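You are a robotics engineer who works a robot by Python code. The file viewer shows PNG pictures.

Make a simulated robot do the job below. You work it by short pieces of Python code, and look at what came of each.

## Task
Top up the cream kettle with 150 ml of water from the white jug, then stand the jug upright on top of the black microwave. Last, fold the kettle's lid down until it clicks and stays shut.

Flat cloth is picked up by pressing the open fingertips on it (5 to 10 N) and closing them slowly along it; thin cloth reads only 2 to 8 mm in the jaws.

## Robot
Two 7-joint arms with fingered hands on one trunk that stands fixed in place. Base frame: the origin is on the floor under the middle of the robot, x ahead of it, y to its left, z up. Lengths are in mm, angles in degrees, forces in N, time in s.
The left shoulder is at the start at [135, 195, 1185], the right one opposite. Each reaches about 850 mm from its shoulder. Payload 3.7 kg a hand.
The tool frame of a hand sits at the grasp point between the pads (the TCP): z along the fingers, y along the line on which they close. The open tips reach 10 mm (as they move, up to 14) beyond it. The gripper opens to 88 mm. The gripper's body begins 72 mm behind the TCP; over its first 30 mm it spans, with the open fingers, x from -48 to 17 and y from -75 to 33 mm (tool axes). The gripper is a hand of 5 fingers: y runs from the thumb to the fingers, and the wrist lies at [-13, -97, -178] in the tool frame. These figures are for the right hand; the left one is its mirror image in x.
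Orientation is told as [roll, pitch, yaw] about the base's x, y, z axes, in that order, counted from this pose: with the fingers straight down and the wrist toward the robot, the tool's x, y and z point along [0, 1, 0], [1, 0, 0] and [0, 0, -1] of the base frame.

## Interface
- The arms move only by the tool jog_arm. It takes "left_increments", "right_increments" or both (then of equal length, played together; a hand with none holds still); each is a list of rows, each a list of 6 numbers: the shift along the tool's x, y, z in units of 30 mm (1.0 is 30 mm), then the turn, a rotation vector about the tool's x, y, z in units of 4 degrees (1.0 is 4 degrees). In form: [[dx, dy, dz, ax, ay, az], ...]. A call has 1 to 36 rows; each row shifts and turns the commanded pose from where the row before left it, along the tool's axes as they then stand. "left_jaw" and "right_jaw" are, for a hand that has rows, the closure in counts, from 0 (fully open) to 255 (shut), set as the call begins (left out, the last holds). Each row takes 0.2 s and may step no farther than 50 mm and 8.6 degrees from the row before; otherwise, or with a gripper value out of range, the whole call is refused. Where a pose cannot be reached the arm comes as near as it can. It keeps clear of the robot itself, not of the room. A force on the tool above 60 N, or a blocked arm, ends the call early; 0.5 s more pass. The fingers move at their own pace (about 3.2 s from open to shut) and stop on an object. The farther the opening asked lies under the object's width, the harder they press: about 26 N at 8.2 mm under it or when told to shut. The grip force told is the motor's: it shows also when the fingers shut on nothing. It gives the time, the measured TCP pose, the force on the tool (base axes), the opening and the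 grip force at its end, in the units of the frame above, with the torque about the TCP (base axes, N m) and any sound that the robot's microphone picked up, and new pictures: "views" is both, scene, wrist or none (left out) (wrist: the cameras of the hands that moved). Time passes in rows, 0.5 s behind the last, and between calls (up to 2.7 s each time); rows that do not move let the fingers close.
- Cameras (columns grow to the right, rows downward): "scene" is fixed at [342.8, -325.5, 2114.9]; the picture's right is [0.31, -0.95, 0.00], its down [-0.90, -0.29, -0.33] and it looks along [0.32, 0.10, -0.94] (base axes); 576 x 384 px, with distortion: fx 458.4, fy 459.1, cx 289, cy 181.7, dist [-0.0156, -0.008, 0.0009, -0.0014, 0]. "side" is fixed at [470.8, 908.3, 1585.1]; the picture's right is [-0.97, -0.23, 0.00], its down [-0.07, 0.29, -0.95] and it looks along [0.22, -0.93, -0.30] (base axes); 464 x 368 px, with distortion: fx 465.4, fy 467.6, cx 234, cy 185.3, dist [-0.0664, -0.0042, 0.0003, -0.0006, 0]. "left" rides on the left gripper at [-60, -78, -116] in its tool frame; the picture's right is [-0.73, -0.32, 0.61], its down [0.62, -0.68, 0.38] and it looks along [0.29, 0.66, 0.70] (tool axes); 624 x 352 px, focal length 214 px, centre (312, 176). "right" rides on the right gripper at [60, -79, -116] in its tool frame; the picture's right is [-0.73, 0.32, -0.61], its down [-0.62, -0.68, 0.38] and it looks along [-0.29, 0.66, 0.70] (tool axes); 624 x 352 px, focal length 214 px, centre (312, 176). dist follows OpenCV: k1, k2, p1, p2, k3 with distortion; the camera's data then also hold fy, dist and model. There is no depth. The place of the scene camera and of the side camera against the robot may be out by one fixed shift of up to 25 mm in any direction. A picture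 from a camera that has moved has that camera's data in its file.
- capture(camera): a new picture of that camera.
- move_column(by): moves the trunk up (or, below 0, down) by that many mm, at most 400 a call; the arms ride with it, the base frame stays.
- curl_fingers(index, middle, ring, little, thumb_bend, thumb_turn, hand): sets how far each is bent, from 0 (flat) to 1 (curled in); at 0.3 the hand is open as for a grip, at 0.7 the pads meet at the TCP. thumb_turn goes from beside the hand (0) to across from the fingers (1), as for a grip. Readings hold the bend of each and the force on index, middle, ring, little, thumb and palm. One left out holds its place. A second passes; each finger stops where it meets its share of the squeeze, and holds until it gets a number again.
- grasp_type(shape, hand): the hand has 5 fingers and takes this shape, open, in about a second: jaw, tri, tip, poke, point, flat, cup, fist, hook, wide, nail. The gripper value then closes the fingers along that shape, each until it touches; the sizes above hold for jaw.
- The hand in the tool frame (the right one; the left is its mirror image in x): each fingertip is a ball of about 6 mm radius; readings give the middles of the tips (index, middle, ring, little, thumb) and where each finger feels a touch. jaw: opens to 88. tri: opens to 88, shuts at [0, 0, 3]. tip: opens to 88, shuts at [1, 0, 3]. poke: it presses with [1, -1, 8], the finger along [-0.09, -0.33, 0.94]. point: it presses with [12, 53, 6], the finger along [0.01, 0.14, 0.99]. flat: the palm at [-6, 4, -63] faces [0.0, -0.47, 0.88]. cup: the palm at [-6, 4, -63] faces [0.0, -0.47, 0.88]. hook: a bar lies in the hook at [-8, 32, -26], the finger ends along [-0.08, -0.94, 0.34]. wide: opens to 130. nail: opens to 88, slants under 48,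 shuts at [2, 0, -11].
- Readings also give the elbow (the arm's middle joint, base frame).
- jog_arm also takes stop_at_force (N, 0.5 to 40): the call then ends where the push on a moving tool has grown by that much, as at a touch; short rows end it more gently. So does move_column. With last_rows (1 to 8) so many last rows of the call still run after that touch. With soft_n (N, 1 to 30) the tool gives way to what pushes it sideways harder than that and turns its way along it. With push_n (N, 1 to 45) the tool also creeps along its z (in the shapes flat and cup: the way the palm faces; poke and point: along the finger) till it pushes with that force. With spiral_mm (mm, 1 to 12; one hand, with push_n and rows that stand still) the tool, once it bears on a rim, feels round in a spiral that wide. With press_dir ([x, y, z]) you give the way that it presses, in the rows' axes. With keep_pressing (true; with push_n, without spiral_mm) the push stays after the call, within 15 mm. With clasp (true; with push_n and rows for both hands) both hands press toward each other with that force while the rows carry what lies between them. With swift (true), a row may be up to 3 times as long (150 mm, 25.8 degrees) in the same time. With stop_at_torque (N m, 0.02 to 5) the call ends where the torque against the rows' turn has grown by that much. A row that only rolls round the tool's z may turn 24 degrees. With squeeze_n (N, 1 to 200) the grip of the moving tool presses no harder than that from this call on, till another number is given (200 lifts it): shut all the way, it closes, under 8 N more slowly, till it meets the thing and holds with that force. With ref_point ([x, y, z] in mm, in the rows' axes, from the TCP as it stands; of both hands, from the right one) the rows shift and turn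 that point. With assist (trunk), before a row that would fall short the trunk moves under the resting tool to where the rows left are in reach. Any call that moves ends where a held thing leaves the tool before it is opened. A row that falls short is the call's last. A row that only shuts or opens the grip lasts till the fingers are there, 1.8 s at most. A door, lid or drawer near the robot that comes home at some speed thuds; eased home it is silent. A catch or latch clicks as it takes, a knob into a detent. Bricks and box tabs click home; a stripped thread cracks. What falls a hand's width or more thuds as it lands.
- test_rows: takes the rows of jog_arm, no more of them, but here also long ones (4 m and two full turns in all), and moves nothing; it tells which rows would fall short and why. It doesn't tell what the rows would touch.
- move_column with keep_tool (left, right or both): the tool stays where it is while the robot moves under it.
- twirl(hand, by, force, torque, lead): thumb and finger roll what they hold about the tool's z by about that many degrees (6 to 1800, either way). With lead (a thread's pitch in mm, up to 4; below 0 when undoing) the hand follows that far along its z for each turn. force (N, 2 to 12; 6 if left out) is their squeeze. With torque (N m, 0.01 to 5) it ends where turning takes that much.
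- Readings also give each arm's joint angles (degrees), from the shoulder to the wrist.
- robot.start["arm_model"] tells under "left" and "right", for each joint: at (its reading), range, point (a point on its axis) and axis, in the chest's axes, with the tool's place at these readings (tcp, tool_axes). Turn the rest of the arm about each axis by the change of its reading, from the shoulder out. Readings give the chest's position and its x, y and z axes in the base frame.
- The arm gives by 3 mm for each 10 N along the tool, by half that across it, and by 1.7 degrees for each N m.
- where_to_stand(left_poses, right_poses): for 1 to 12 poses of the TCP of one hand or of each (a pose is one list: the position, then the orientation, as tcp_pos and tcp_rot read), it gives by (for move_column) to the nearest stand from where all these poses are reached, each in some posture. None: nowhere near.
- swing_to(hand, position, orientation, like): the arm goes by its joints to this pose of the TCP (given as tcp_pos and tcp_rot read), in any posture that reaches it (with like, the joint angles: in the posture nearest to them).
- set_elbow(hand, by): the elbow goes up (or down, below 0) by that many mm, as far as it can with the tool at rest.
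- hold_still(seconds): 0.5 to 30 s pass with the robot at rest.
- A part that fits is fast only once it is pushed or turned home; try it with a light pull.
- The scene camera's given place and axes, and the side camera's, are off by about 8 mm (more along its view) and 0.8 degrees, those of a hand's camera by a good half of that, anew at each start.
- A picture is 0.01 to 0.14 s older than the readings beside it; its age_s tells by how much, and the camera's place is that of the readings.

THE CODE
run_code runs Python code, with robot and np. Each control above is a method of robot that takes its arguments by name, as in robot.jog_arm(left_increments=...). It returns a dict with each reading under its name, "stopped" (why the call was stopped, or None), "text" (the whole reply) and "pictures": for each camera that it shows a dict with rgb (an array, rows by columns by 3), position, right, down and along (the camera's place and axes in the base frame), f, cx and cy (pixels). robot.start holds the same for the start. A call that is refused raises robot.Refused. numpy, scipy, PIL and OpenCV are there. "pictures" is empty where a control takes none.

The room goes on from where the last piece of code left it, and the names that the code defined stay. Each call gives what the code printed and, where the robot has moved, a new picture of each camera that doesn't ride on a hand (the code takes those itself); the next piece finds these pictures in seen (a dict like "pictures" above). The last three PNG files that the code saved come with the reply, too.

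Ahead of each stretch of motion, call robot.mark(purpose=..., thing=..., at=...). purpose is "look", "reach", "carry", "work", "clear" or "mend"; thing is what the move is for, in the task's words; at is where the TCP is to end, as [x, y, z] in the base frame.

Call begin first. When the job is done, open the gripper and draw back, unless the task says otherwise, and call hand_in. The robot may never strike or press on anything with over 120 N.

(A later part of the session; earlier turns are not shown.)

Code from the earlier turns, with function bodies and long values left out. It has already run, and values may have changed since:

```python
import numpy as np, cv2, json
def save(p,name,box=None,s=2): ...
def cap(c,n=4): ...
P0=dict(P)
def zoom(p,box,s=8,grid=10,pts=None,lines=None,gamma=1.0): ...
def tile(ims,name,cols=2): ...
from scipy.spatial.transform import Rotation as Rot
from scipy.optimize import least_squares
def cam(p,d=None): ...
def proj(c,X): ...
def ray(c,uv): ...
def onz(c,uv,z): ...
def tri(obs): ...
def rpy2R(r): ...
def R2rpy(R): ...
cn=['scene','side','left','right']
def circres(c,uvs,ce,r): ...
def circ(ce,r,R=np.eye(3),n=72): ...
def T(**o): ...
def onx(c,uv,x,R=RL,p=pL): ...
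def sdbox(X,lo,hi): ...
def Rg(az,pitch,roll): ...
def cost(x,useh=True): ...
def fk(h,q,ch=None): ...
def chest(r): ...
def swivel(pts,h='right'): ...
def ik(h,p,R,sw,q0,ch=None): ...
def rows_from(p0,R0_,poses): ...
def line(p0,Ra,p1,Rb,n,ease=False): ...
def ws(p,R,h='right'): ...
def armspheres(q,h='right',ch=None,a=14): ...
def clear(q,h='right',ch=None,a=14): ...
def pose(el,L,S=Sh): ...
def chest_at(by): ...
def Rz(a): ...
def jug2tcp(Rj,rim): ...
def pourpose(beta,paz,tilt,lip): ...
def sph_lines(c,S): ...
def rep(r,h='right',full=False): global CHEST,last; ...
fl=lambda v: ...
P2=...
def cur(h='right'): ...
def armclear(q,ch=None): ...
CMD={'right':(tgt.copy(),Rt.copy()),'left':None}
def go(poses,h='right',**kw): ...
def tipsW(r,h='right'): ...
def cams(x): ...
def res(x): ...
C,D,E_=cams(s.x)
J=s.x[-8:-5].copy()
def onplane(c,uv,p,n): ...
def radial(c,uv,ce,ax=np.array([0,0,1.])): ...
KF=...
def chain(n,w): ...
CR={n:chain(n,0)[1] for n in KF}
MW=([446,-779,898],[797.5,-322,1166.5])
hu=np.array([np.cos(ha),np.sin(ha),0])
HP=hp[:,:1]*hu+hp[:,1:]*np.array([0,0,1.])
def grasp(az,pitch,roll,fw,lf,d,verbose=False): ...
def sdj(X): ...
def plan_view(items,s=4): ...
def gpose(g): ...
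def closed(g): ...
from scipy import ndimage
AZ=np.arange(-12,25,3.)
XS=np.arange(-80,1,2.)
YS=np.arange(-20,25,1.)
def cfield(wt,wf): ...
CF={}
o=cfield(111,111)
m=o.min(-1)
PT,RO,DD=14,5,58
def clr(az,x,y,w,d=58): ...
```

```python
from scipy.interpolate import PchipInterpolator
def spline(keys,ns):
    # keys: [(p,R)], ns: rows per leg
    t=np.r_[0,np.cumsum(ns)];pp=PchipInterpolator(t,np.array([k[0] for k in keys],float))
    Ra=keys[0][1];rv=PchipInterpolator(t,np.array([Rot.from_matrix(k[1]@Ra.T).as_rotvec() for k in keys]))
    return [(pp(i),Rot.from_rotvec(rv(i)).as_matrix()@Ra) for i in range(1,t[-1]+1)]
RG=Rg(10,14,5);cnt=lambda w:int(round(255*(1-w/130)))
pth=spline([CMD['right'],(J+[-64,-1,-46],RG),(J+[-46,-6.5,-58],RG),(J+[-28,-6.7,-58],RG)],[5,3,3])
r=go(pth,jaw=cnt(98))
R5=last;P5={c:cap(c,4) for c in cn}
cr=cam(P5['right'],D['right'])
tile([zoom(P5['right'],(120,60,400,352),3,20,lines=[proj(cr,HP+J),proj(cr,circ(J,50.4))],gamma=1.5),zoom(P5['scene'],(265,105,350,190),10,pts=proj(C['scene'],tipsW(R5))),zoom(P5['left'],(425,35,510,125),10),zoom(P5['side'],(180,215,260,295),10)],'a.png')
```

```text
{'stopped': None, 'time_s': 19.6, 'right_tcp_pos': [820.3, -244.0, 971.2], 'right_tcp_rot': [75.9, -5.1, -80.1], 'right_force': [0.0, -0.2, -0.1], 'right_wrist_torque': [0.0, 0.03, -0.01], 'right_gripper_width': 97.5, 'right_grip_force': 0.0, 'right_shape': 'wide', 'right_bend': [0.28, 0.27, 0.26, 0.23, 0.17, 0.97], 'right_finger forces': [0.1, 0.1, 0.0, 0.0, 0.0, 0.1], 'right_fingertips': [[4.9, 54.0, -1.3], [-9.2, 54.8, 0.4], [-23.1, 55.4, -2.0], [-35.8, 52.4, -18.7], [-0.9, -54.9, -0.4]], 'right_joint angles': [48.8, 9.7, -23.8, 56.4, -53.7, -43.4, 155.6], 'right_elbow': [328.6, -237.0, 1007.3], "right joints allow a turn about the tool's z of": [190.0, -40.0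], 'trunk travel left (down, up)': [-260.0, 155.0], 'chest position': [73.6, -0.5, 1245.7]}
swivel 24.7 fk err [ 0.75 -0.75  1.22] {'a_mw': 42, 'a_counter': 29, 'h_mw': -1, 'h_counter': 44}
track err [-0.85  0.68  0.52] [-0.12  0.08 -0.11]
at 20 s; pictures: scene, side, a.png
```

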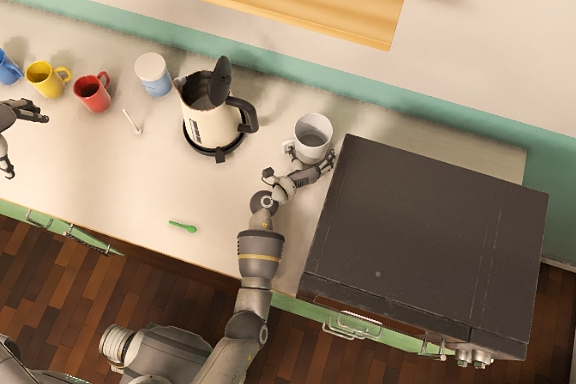

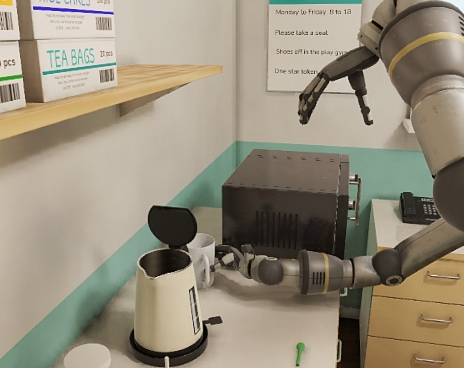

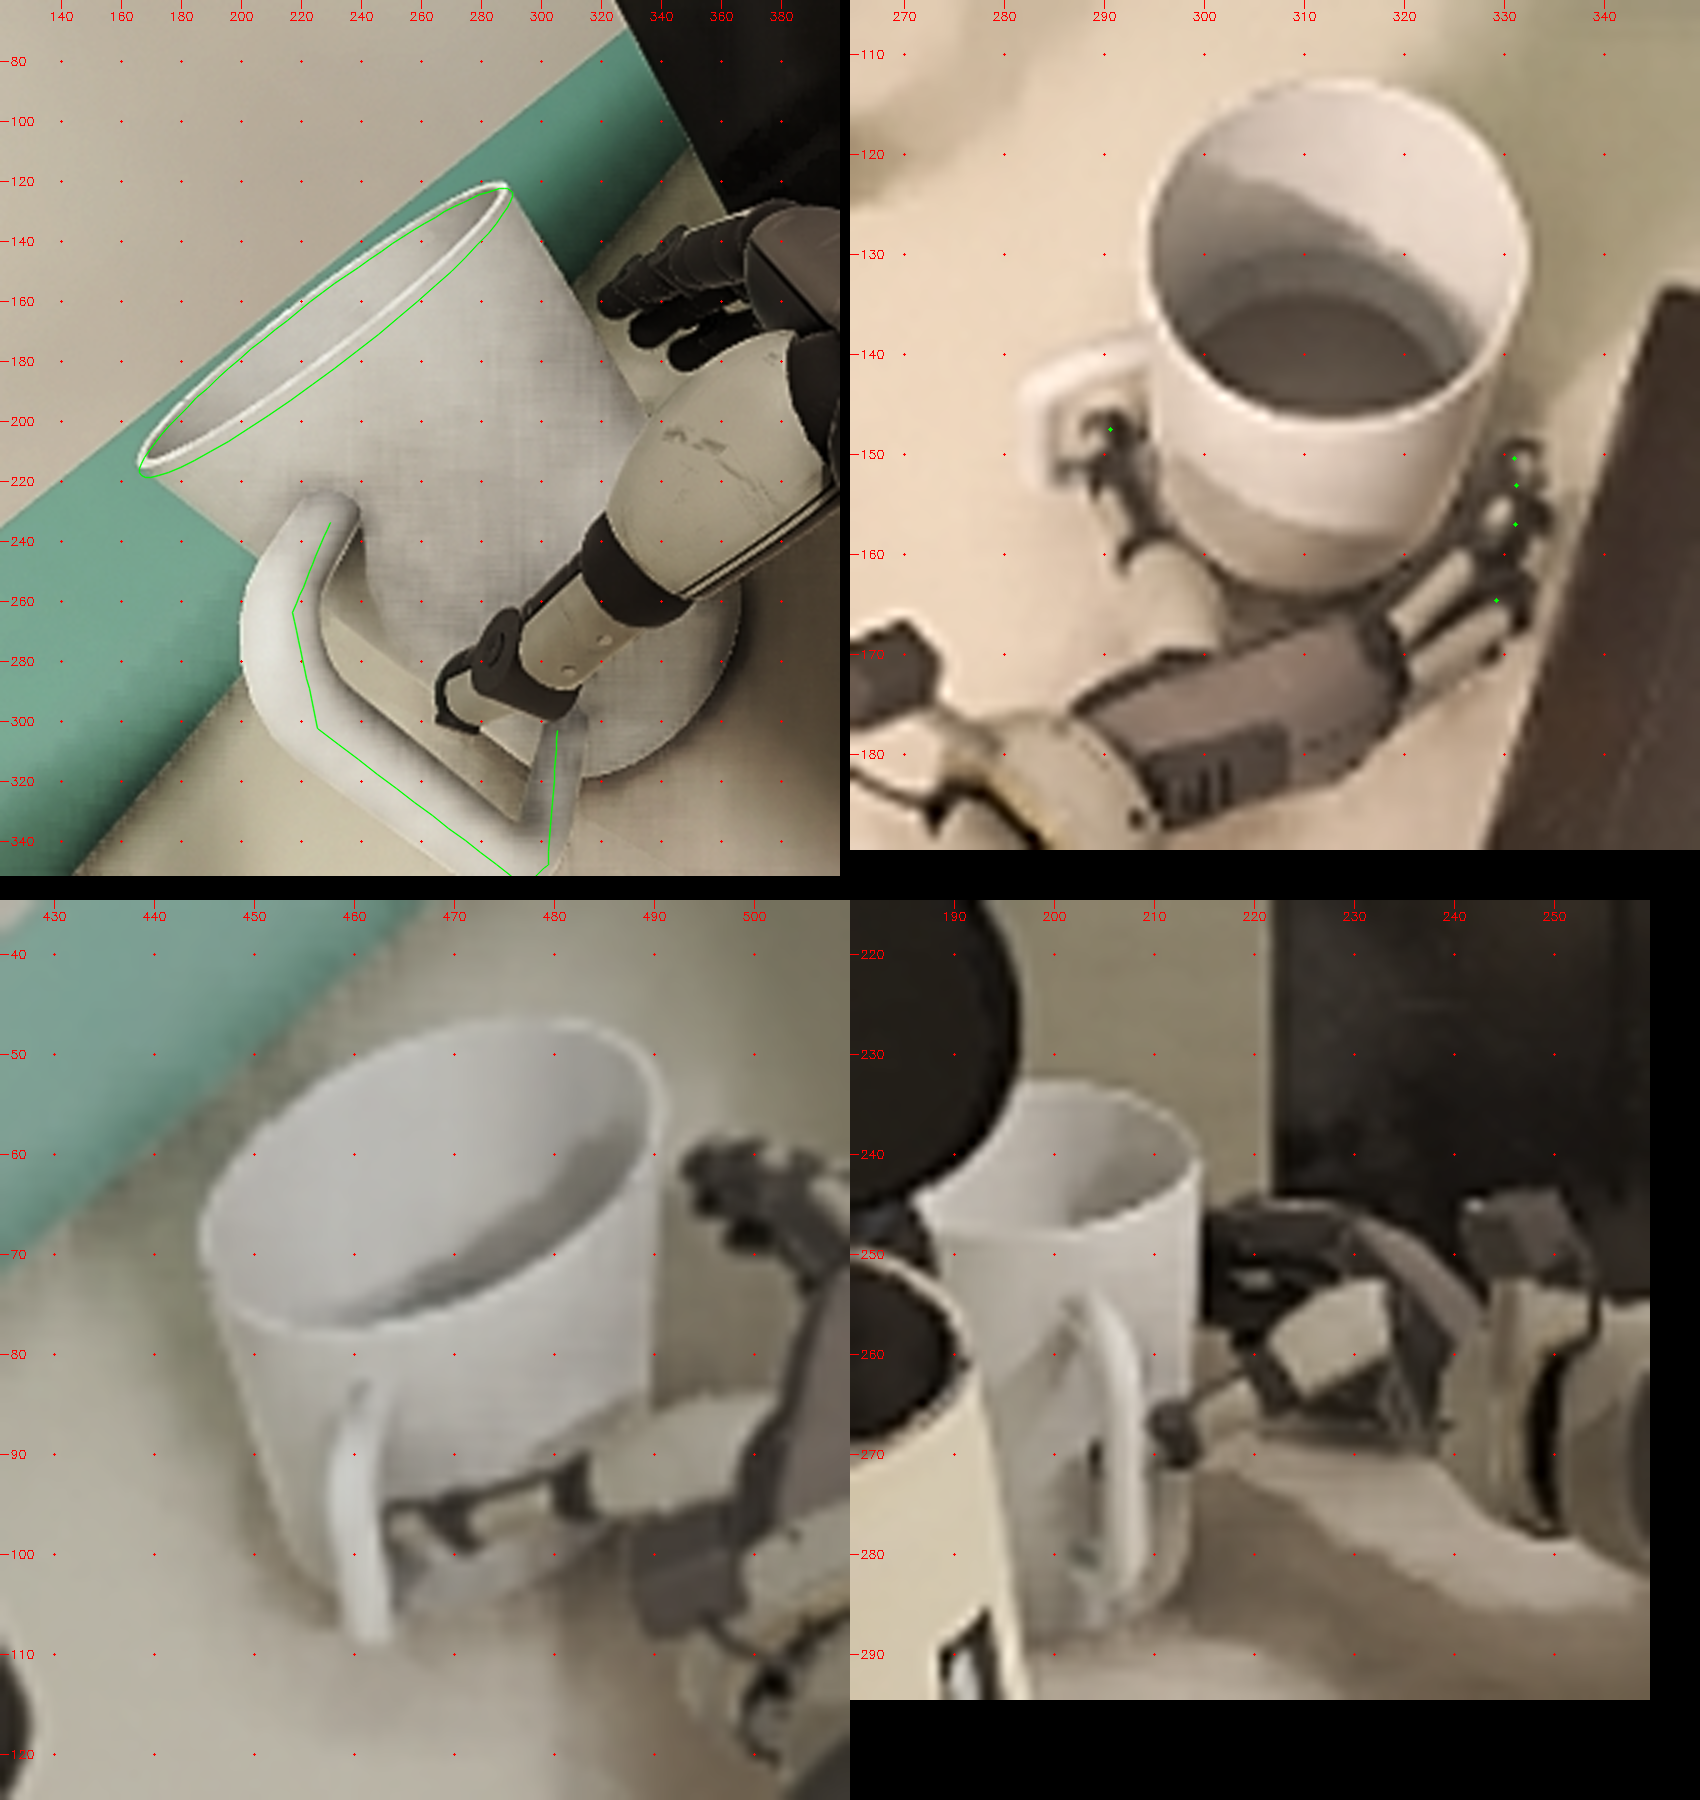

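```python
r=go([(J+[-20,-4.5,-58],RG),(J+[-12,-1,-58],RG),(J+[-7.5,1.2,-58],RG),(J+[-5.5,2,-58],RG)],jaw=cnt(116))
if r['stopped'] is None and max(r['right_finger forces'])<3:
    r=go([CMD['right']]*7,jaw=255)
R6=last;P6={c:cap(c,4) for c in cn}
def quad(Pn,Rn,name='a.png'):
    cr=cam(Pn['right'],D['right'])
    tile([zoom(Pn['right'],(120,60,400,352),3,20,lines=[proj(cr,HP+J),proj(cr,circ(J,50.4))],gamma=1.5),zoom(Pn['scene'],(265,100,350,185),10,pts=proj(C['scene'],tipsW(Rn)),lines=[proj(C['scene'],circ(J,50.4))]),zoom(Pn['left'],(425,35,510,125),10),zoom(Pn['side'],(180,215,260,295),10)],name)
quad(P6,R6)
```

```text
{'stopped': None, 'time_s': 20.6, 'right_tcp_pos': [840.9, -234.1, 971.4], 'right_tcp_rot': [75.9, -5.1, -80.0], 'right_force': [0.2, -0.4, -0.3], 'right_wrist_torque': [-0.03, 0.02, 0.0], 'right_gripper_width': 118.2, 'right_grip_force': 0.1, 'right_shape': 'wide', 'right_bend': [0.2, 0.21, 0.18, 0.08, 0.0, 1.0], 'right_finger forces': [0.0, 0.1, 0.0, 0.0, 0.1, 0.0], 'right_fingertips': [[4.8, 62.5, -6.1], [-9.0, 62.7, -5.7], [-22.6, 64.8, -8.6], [-37.0, 59.9, -25.5], [0.1, -63.4, -7.0]], 'right_joint angles': [54.4, 6.8, -24.8, 45.6, -58.2, -41.2, 161.5], 'right_elbow': [350.7, -223.2, 1033.5], "right joints allow a turn about the tool's z of": [150.0, -20.0], 'trunk travel left (down, up)': [-260.0, 155.0], 'chest position': [73.7, -0.4, 1245.7]}
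swivel 24.3 fk err [ 2.3  -1.08  0.02] {'a_mw': 56, 'a_counter': 38, 'h_mw': 12, 'h_counter': 43}
track err [-2.75  1.88  0.72] [-0.12  0.08 -0.01]
{'stopped': None, 'time_s': 23.8, 'right_tcp_pos': [842.4, -235.6, 970.1], 'right_tcp_rot': [76.1, -5.3, -80.1], 'right_force': [0.8, -1.0, -0.6], 'right_mean force': [-0.16, -0.22, 0.05], 'right_wrist_torque': [-0.07, -0.04, 0.0], 'right_gripper_width': 85.9, 'right_grip_force': 25.4, 'right_shape': 'wide', 'right_bend': [0.3, 0.3, 0.33, 0.35, 0.4, 0.97], 'right_finger forces': [9.8, 9.3, 4.6, 0.0, 23.3, 0.0], 'right_fingertips': [[5.2, 51.4, -0.7], [-9.7, 49.6, 3.4], [-22.3, 46.7, 0.2], [-36.4, 44.7, -13.6], [0.8, -46.6, 2.0]], 'right_touch': [[5.6, 48.9, -0.1], [-9.1, 47.2, 3.2], [-23.3, 43.1, 1.2], None, [0.8, -42.4, -3.1]], 'right_joint angles': [54.6, 6.8, -24.9, 45.2, -58.5, -41.1, 161.9], 'right_elbow': [350.2, -222.7, 1032.9], "right joints allow a turn about the tool's z of": [150.0, -20.0], 'trunk travel left (down, up)': [-260.0, 155.0], 'chest position': [73.7, -0.6, 1245.7]}
swivel 24.5 fk err [ 1.5  -0.37  1.62] {'a_mw': 56, 'a_counter': 39, 'h_mw': 11, 'h_counter': 43}
track err [-1.25  0.38 -0.58] [-0.28 -0.15 -0.09]
at 24 s; pictures: scene, side, a.png
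```

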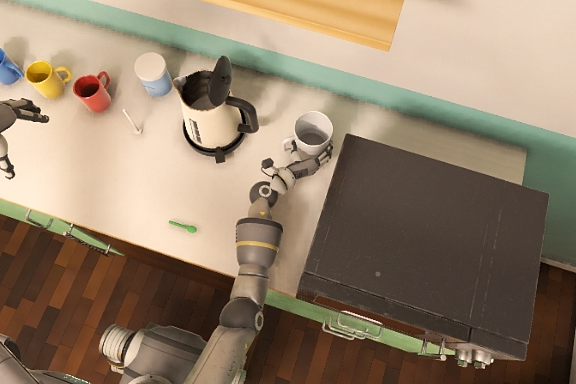

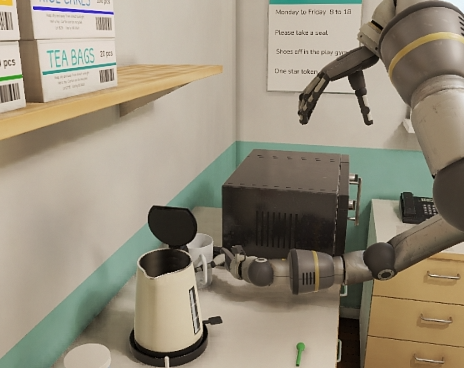

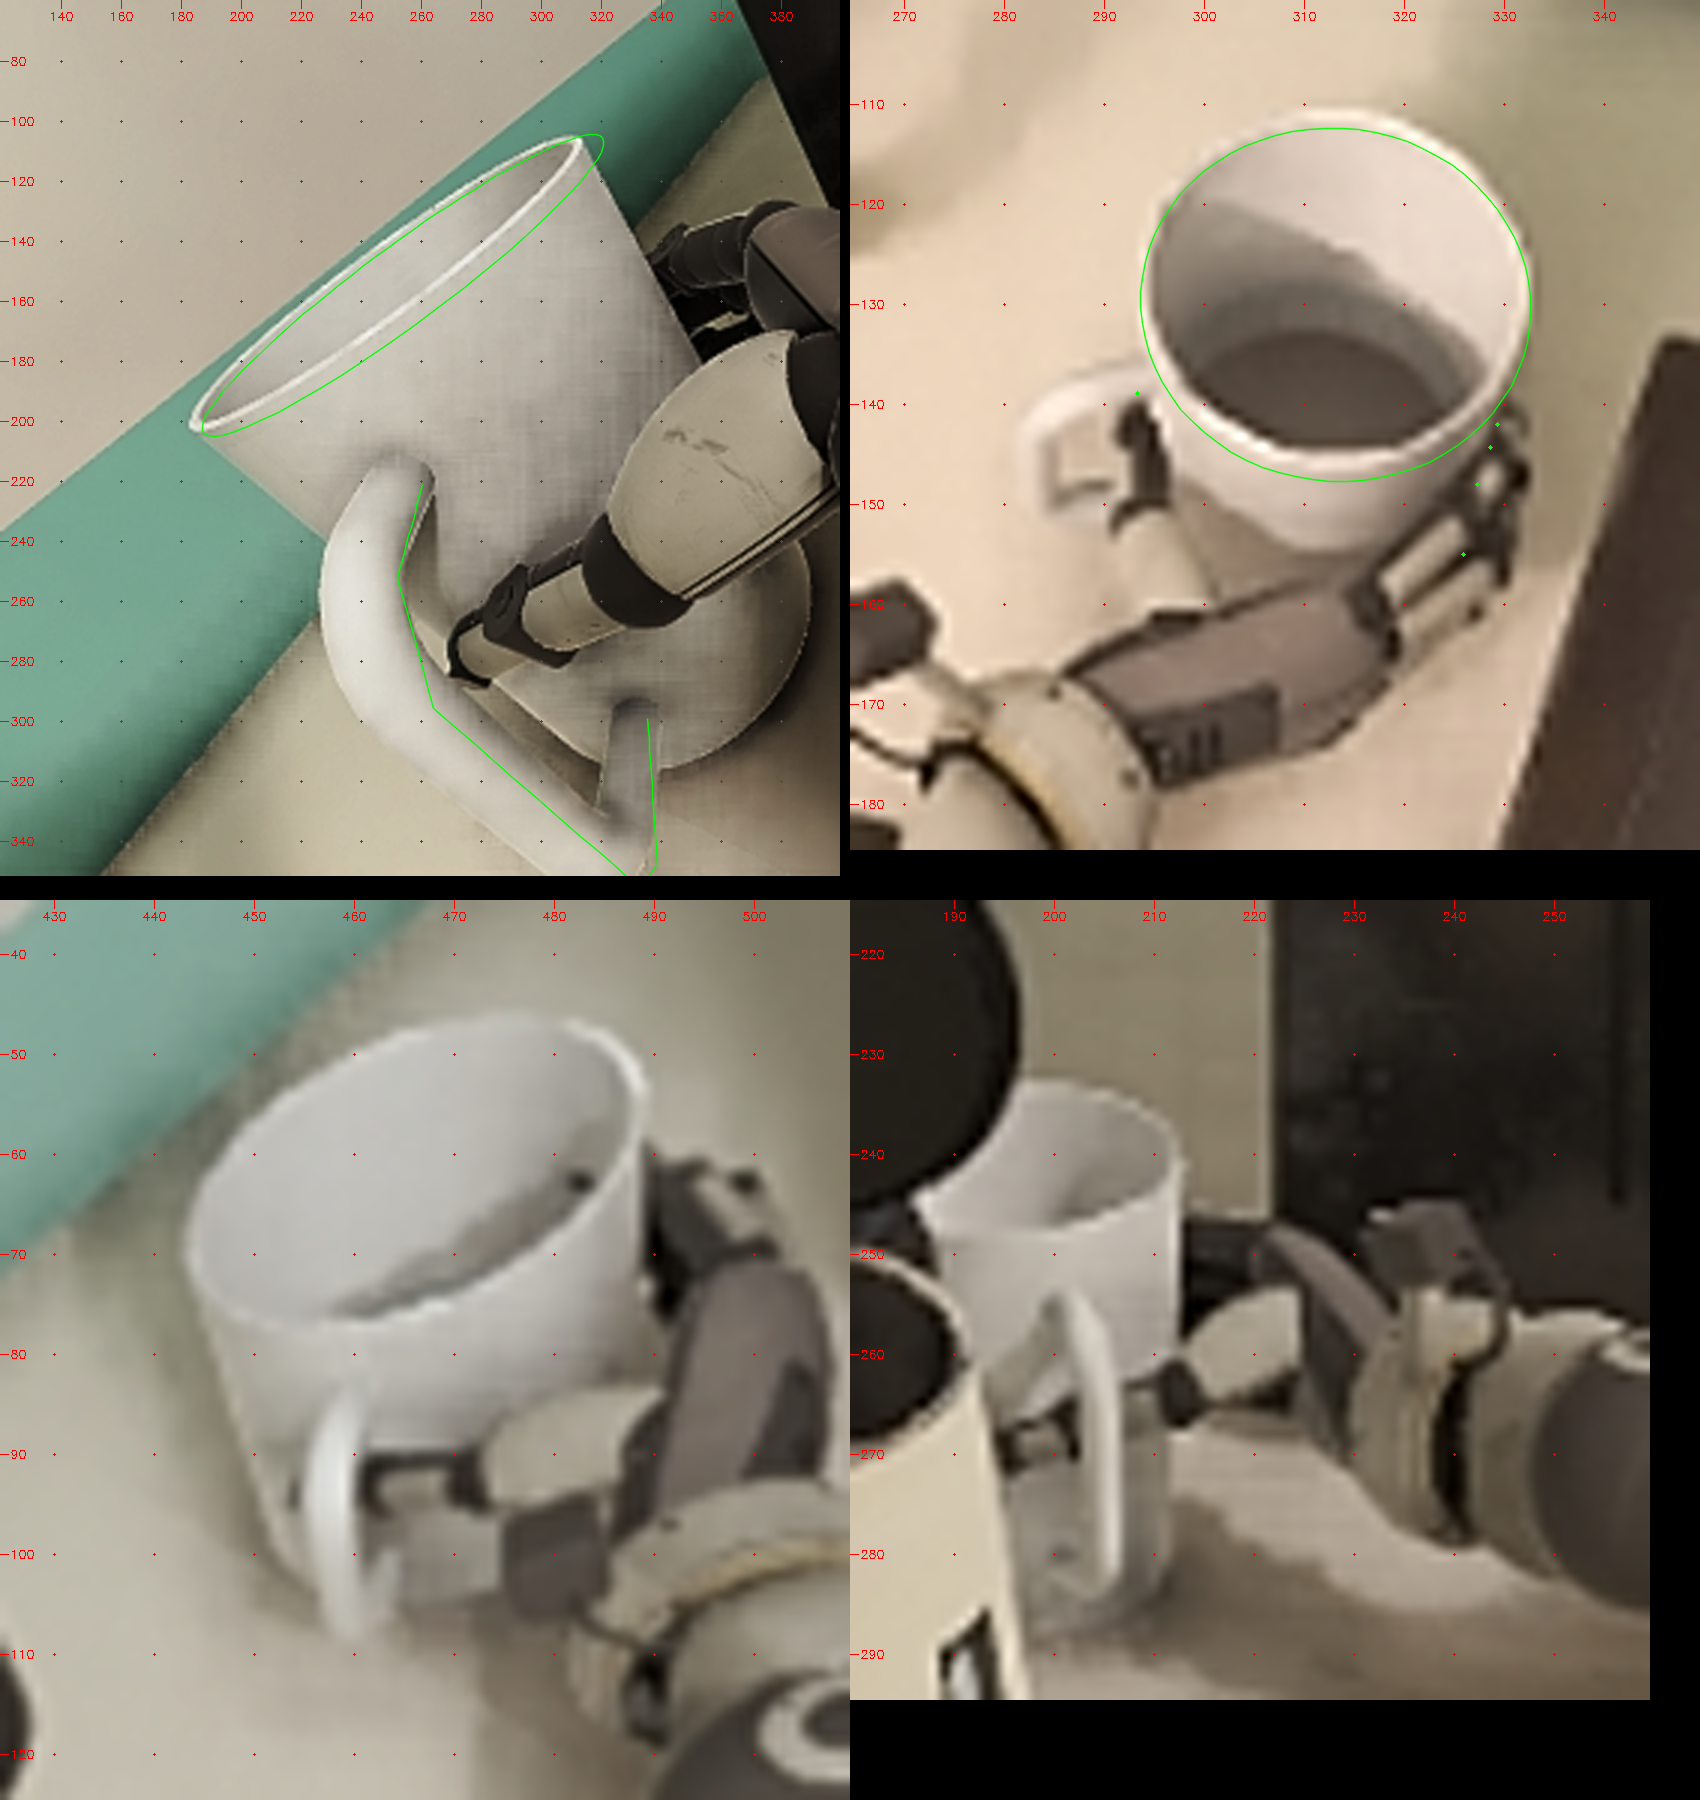

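```python
robot.mark(purpose='carry',thing='white jug',at=[775,110,1180])
pG=CMD['right'][0].copy()
r=go([(pG+[0,0,z],RG) for z in (4,11,20,28)])
R7=last;P7={c:cap(c,4) for c in cn}
tile([zoom(P6['right'],(160,80,400,352),3,20,gamma=1.5),zoom(P7['right'],(160,80,400,352),3,20,gamma=1.5),zoom(P7['scene'],(270,95,345,170),9),zoom(P7['side'],(180,215,260,295),9)],'a.png')
```

```text
{'stopped': None, 'time_s': 25.1, 'right_tcp_pos': [844.6, -235.8, 997.6], 'right_tcp_rot': [75.9, -5.2, -80.1], 'right_force': [-1.1, -0.5, -3.5], 'right_wrist_torque': [-0.01, 0.01, 0.03], 'right_gripper_width': 86.4, 'right_grip_force': 25.8, 'right_shape': 'wide', 'right_bend': [0.31, 0.3, 0.33, 0.34, 0.41, 0.98], 'right_finger forces': [9.1, 10.1, 4.4, 0.0, 24.3, 0.0], 'right_fingertips': [[4.5, 51.7, 0.4], [-9.7, 49.6, 3.4], [-22.3, 46.7, 0.2], [-36.3, 46.0, -15.4], [-0.8, -47.2, 2.3]], 'right_touch': [[5.4, 48.1, 0.1], [-10.1, 46.1, 3.7], [-23.2, 43.6, 1.2], None, [-1.6, -41.7, -2.8]], 'right_joint angles': [54.2, 7.4, -23.0, 51.1, -53.3, -42.7, 153.8], 'right_elbow': [349.0, -222.7, 1031.1], "right joints allow a turn about the tool's z of": [170.0, -50.0], 'trunk travel left (down, up)': [-260.0, 155.0], 'chest position': [74.1, -0.6, 1245.7]}
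swivel 23.0 fk err [-0.05 -1.06  1.52] {'a_mw': 53, 'a_counter': 53, 'h_mw': 11, 'h_counter': 71}
track err [ 0.95  0.18 -1.08] [-0.21  0.06 -0.11]
at 25 s; pictures: scene, side, a.png
```

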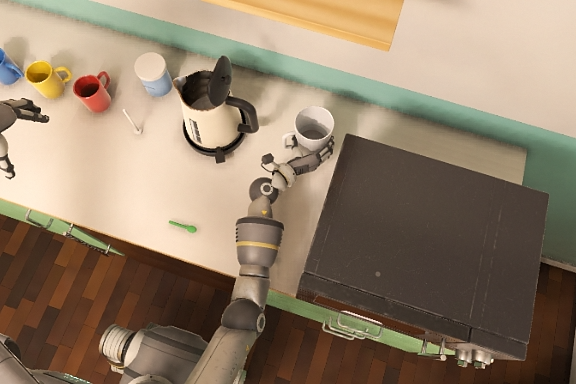

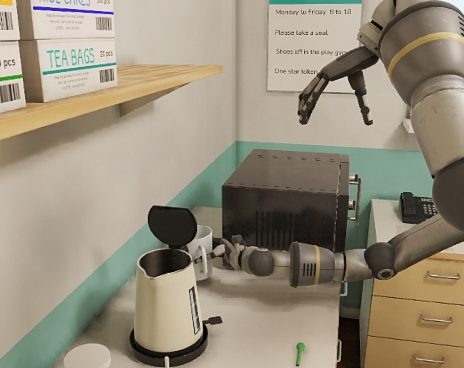

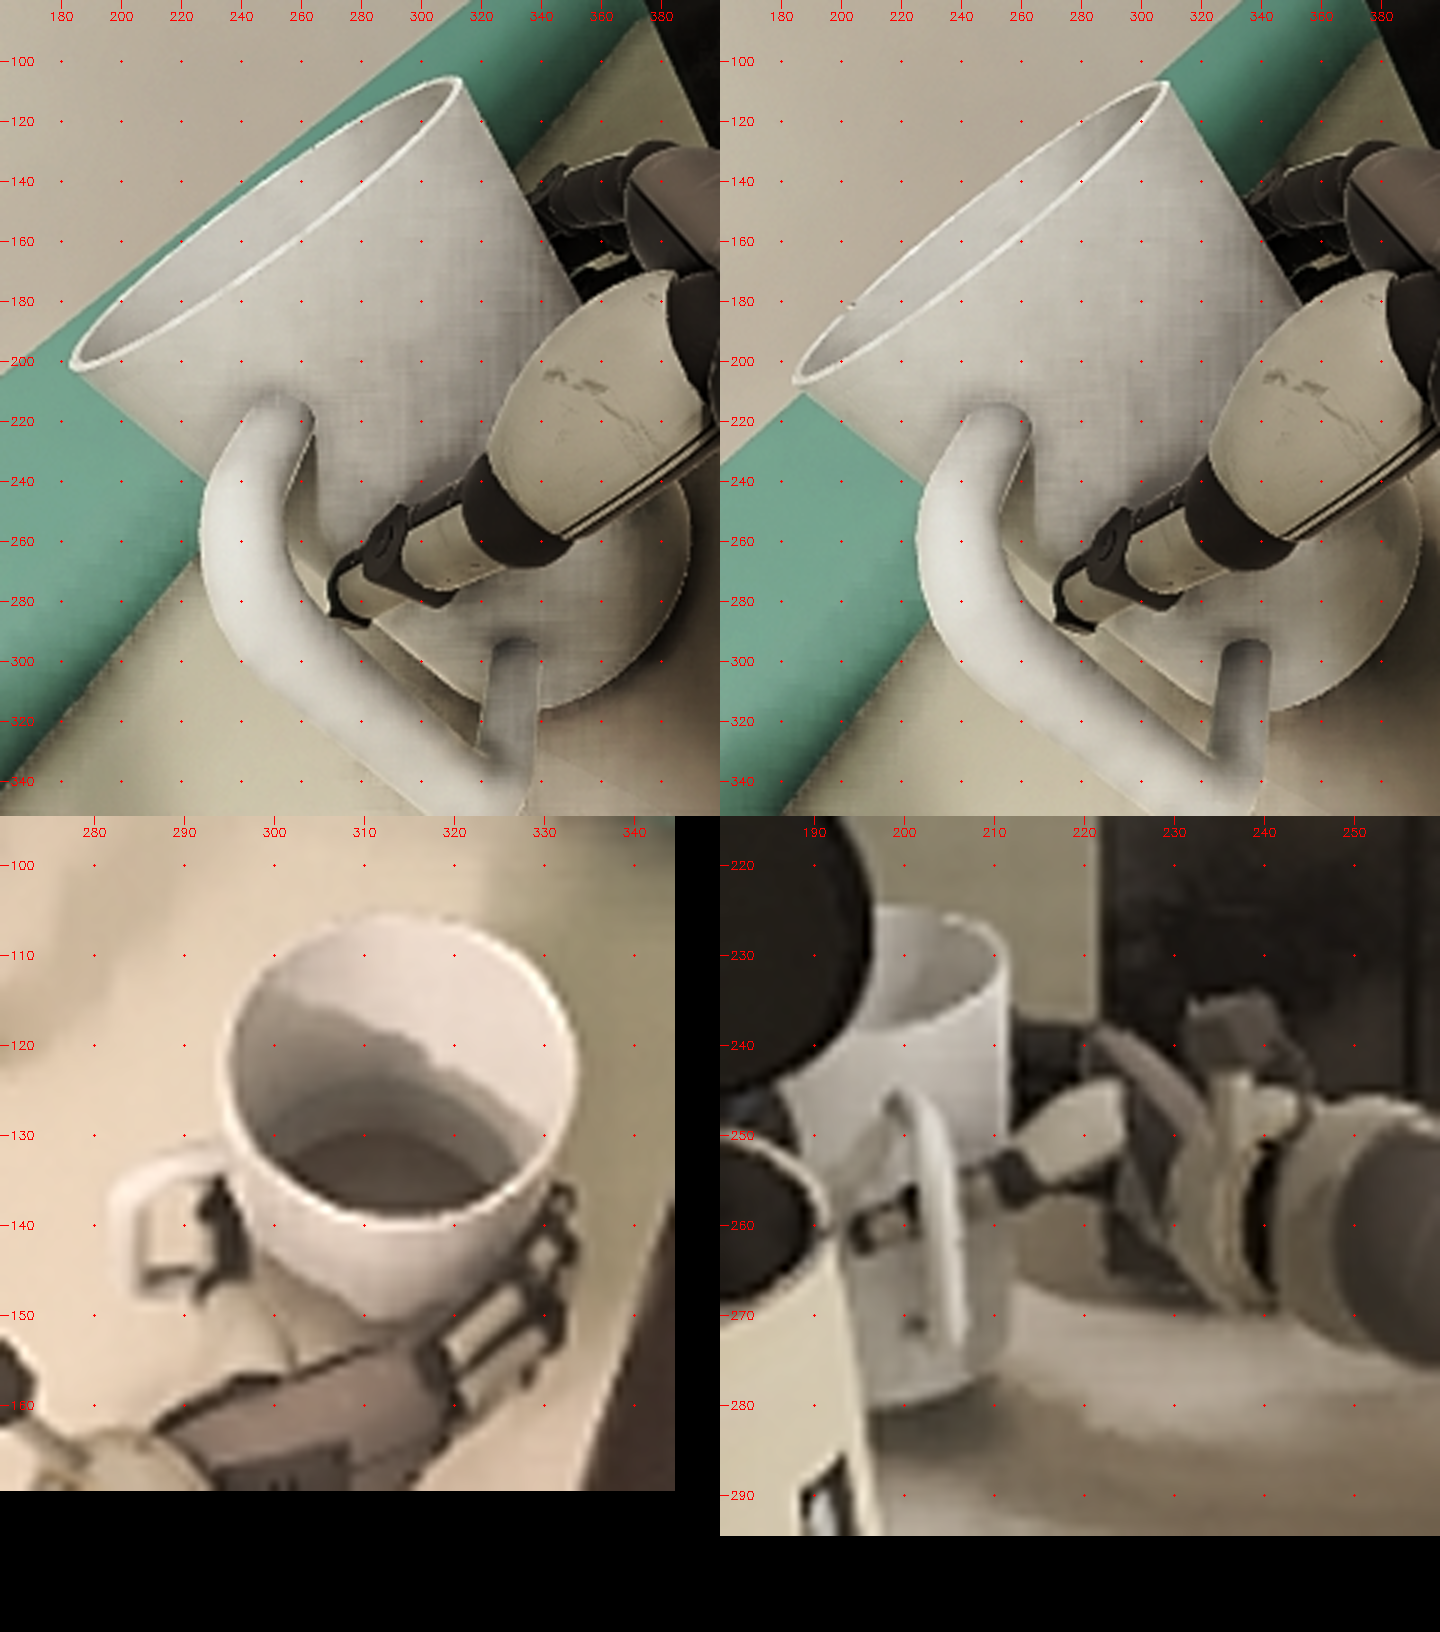

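```python
r=robot.hold_still(seconds=5);rep(r);print(r['left_mean force'] if 'left_mean force' in r else r['left_force'])
R8=last;P8={c:cap(c,4) for c in cn}
def diffim(a,b,box=(160,80,400,352),s=3):
    g=lambda p:cv2.cvtColor(p['rgb'],cv2.COLOR_RGB2GRAY)
    return zoom({'rgb':np.dstack([g(a),g(b),g(b)])},box,s,20,gamma=1.5)
tile([diffim(P6['right'],P7['right']),diffim(P7['right'],P8['right'])],'a.png')
```

```text
{'stopped': None, 'time_s': 30.1, 'right_tcp_pos': [844.6, -235.7, 997.4], 'right_tcp_rot': [76.0, -5.2, -80.1], 'right_force': [0.5, -0.6, -1.9], 'right_mean force': [0.07, 0.04, -2.94], 'right_wrist_torque': [0.01, 0.0, 0.0], 'right_gripper_width': 86.4, 'right_grip_force': 25.3, 'right_shape': 'wide', 'right_bend': [0.31, 0.31, 0.34, 0.34, 0.39, 0.98], 'right_finger forces': [7.7, 9.3, 5.1, 0.0, 22.4, 0.1], 'right_fingertips': [[4.5, 51.7, 0.4], [-9.7, 49.8, 3.7], [-23.8, 46.5, -0.1], [-36.3, 46.0, -15.4], [-1.1, -47.7, 2.2]], 'right_touch': [[5.4, 48.0, -0.8], [-8.9, 46.0, 4.1], [-23.0, 43.0, 0.6], None, [-0.5, -41.7, -2.8]], 'right_joint angles': [54.2, 7.4, -23.0, 51.0, -53.4, -42.7, 153.9], 'right_elbow': [349.0, -222.7, 1031.1], 'trunk travel left (down, up)': [-260.0, 155.0], 'chest position': [74.0, -0.6, 1245.7]}
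swivel 23.0 fk err [-0.19 -1.54  1.24] {'a_mw': 53, 'a_counter': 53, 'h_mw': 10, 'h_counter': 70}
[0.01, 0.08, 0.01]
at 30 s; pictures: scene, side, a.png
```

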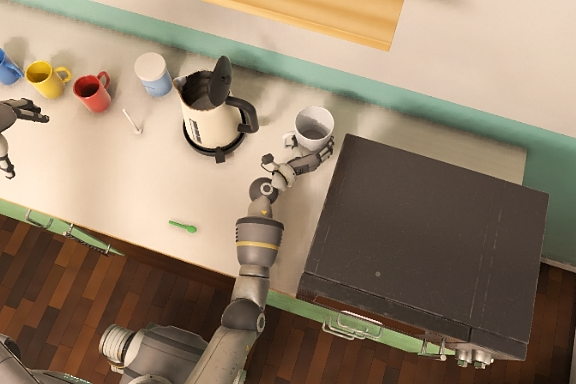

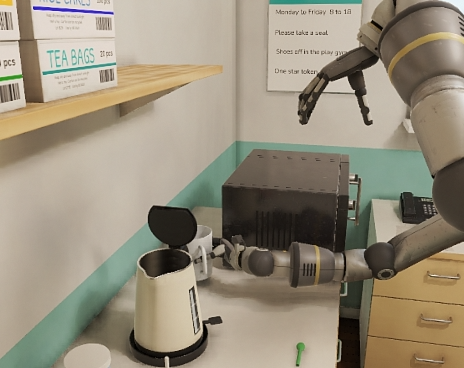

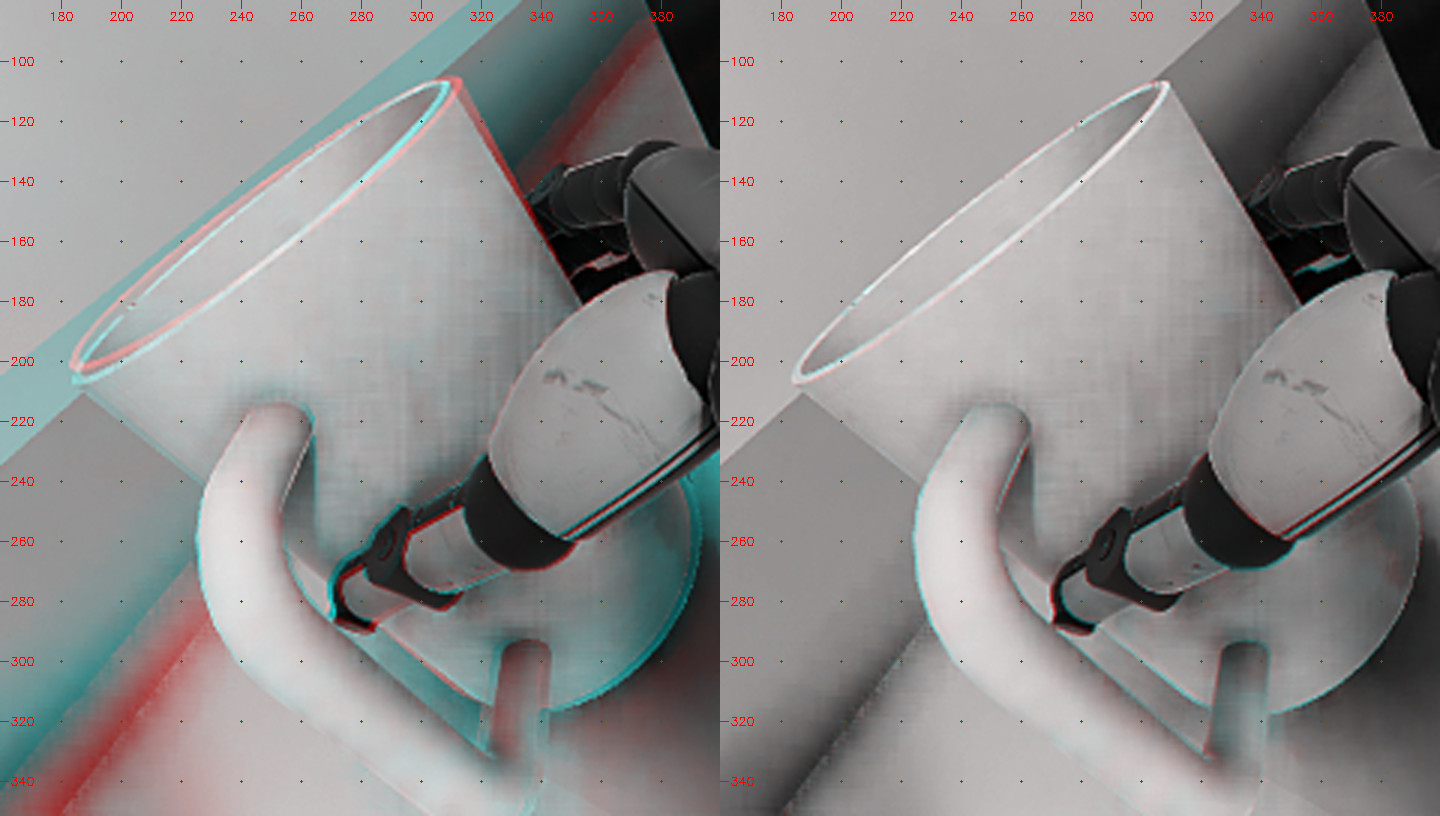

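```python
def gray(p):return ndimage.gaussian_filter(p['rgb'].astype(float).mean(2),.5)
def jaxes(x):
    return Rot.from_rotvec(np.radians([x[3],x[4],0])).as_matrix()
def jmodel(c,ce,Rj,sh):
    rm,rt,rb,H=sh;out={}
    a=np.linspace(0,2*np.pi,72,endpoint=False);U=np.c_[np.cos(a),np.sin(a),0*a];Tn=np.c_[-np.sin(a),np.cos(a),0*a]
    out['rim']=(ce+rm*U@Rj.T,Tn@Rj.T)
    o=Rj.T@(c['t']-ce);ph=np.arctan2(o[1],o[0]);rho=np.hypot(o[0],o[1]);k=(rt-rb)/H
    da=np.arccos((rt+k*o[2])/rho)
    for nm,sg,zs in(('R',1,np.linspace(-6,-58,14)),('L',-1,np.r_[np.linspace(-6,-30,10),np.linspace(-92,-112,4)])):
        u=np.array([np.cos(ph+sg*da),np.sin(ph+sg*da),0])
        out[nm]=(ce+((rt+k*zs)[:,None]*u+zs[:,None]*[0,0,1])@Rj.T,np.tile(Rj@(k*u+[0,0,1]),(len(zs),1)))
    a=ph+np.radians(np.linspace(-28,35,16));out['B']=(ce+np.c_[rb*np.cos(a),rb*np.sin(a),0*a-H]@Rj.T,np.c_[-np.sin(a),np.cos(a),0*a]@Rj.T)
    return out
def fitjug(p,ce,Rj,sh,free=False,rad=(6,4,2.5,2)):
    c=cam(p,D['right']);g=gray(p);sh=np.array(sh,float)
    for rd in rad:
        M=jmodel(c,ce,Rj,sh);Tg={}
        for k,(X,Tn) in M.items():
            u=proj(c,X);t=proj(c,X+.1*Tn)-u;t/=np.linalg.norm(t,axis=1)[:,None];n=np.c_[-t[:,1],t[:,0]]
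            ss=np.arange(-rd,rd+.01,.1);f=lambda o:ndimage.map_coordinates(g,[u[:,1,None]+n[:,1,None]*(ss+o),u[:,0,None]+n[:,0,None]*(ss+o)],order=3,mode='nearest')
            sc=np.minimum(f(0)-f(-1.8),f(0)-f(1.8)) if k=='rim' else np.abs(f(.7)-f(-.7))
            Tg[k]=(u+n*ss[sc.argmax(1)][:,None],n,(sc.max(1)>3)*1.)
        def rs(x):
            s2=sh+np.r_[0,x[5:]] if free else sh
            M=jmodel(c,ce+x[:3],Rj@jaxes(x),s2)
            return np.concatenate([((proj(c,M[k][0])-Tg[k][0])*Tg[k][1]).sum(1)*Tg[k][2] for k in M])
        o=least_squares(rs,np.zeros(8 if free else 5),loss='cauchy',f_scale=.4 if rd<3 else 1.)
        ce=ce+o.x[:3];Rj=Rj@jaxes(o.x)
        if free:sh=sh+np.r_[0,o.x[5:]]
    return ce,Rj,sh,np.median(np.abs(o.fun))
def showjug(p,ce,Rj,sh,box=(160,80,400,352)):
    c=cam(p,D['right']);return zoom(p,box,3,20,pts=np.concatenate([proj(c,v[0]) for v in jmodel(c,ce,Rj,sh).values()]),gamma=1.5)
ce6,Rj6,SH,e=fitjug(P6['right'],J+[6,1,1],np.eye(3),[49.5,50.2,45.3,128],True);print(ce6,Rj6[:,2],SH,e)
ce5,Rj5,_,e=fitjug(P5['right'],J+[0,0,1],np.eye(3),SH);print(ce5,np.degrees(Rj5[:,2]),e)
ce8,Rj8,sh8,e=fitjug(P8['right'],ce6+[4,1,26.5],Rot.from_euler('y',3,degrees=True).as_matrix(),SH,True);print(ce8,np.degrees(Rj8[:,2]),sh8,e)
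print(np.degrees(Rj6[:,2]))
tile([showjug(P6['right'],ce6,Rj6,SH),showjug(P8['right'],ce8,Rj8,sh8)],'a.png')
rin=lambda z:48.6+z*.038
ims=[]
for pp,c,box,sc in[(P0['scene'],C['scene'],(290,110,335,150),18),(P2['right'],C['r2'],(305,312,350,352),18)]:
    ims.append(zoom(pp,box,sc,5))
for pp,c,box,sc in[(P0['scene'],C['scene'],(290,110,335,150),18),(P2['right'],C['r2'],(305,312,350,352),18)]:
    ims.append(zoom(pp,box,sc,5,lines=[proj(c,circ(J+[0,0,z],rin(z))) for z in(-85,-95,-125)]))
tile(ims,'b.png')
```

```text
[ 854.7  -238.27 1030.12] [ 0. -0.  1.] [ 49.5   50.66  44.75 127.68] 0.09756223939193064
[ 850.76 -239.17 1030.26] [ 0.18 -0.06 57.3 ] 0.10152984968107127
[ 857.11 -237.37 1055.17] [ 2.61  0.49 57.23] [ 49.5   50.67  44.8  127.87] 0.09604485498536813
[ 0.25 -0.1  57.3 ]
at 30 s; pictures: a.png, b.png
```

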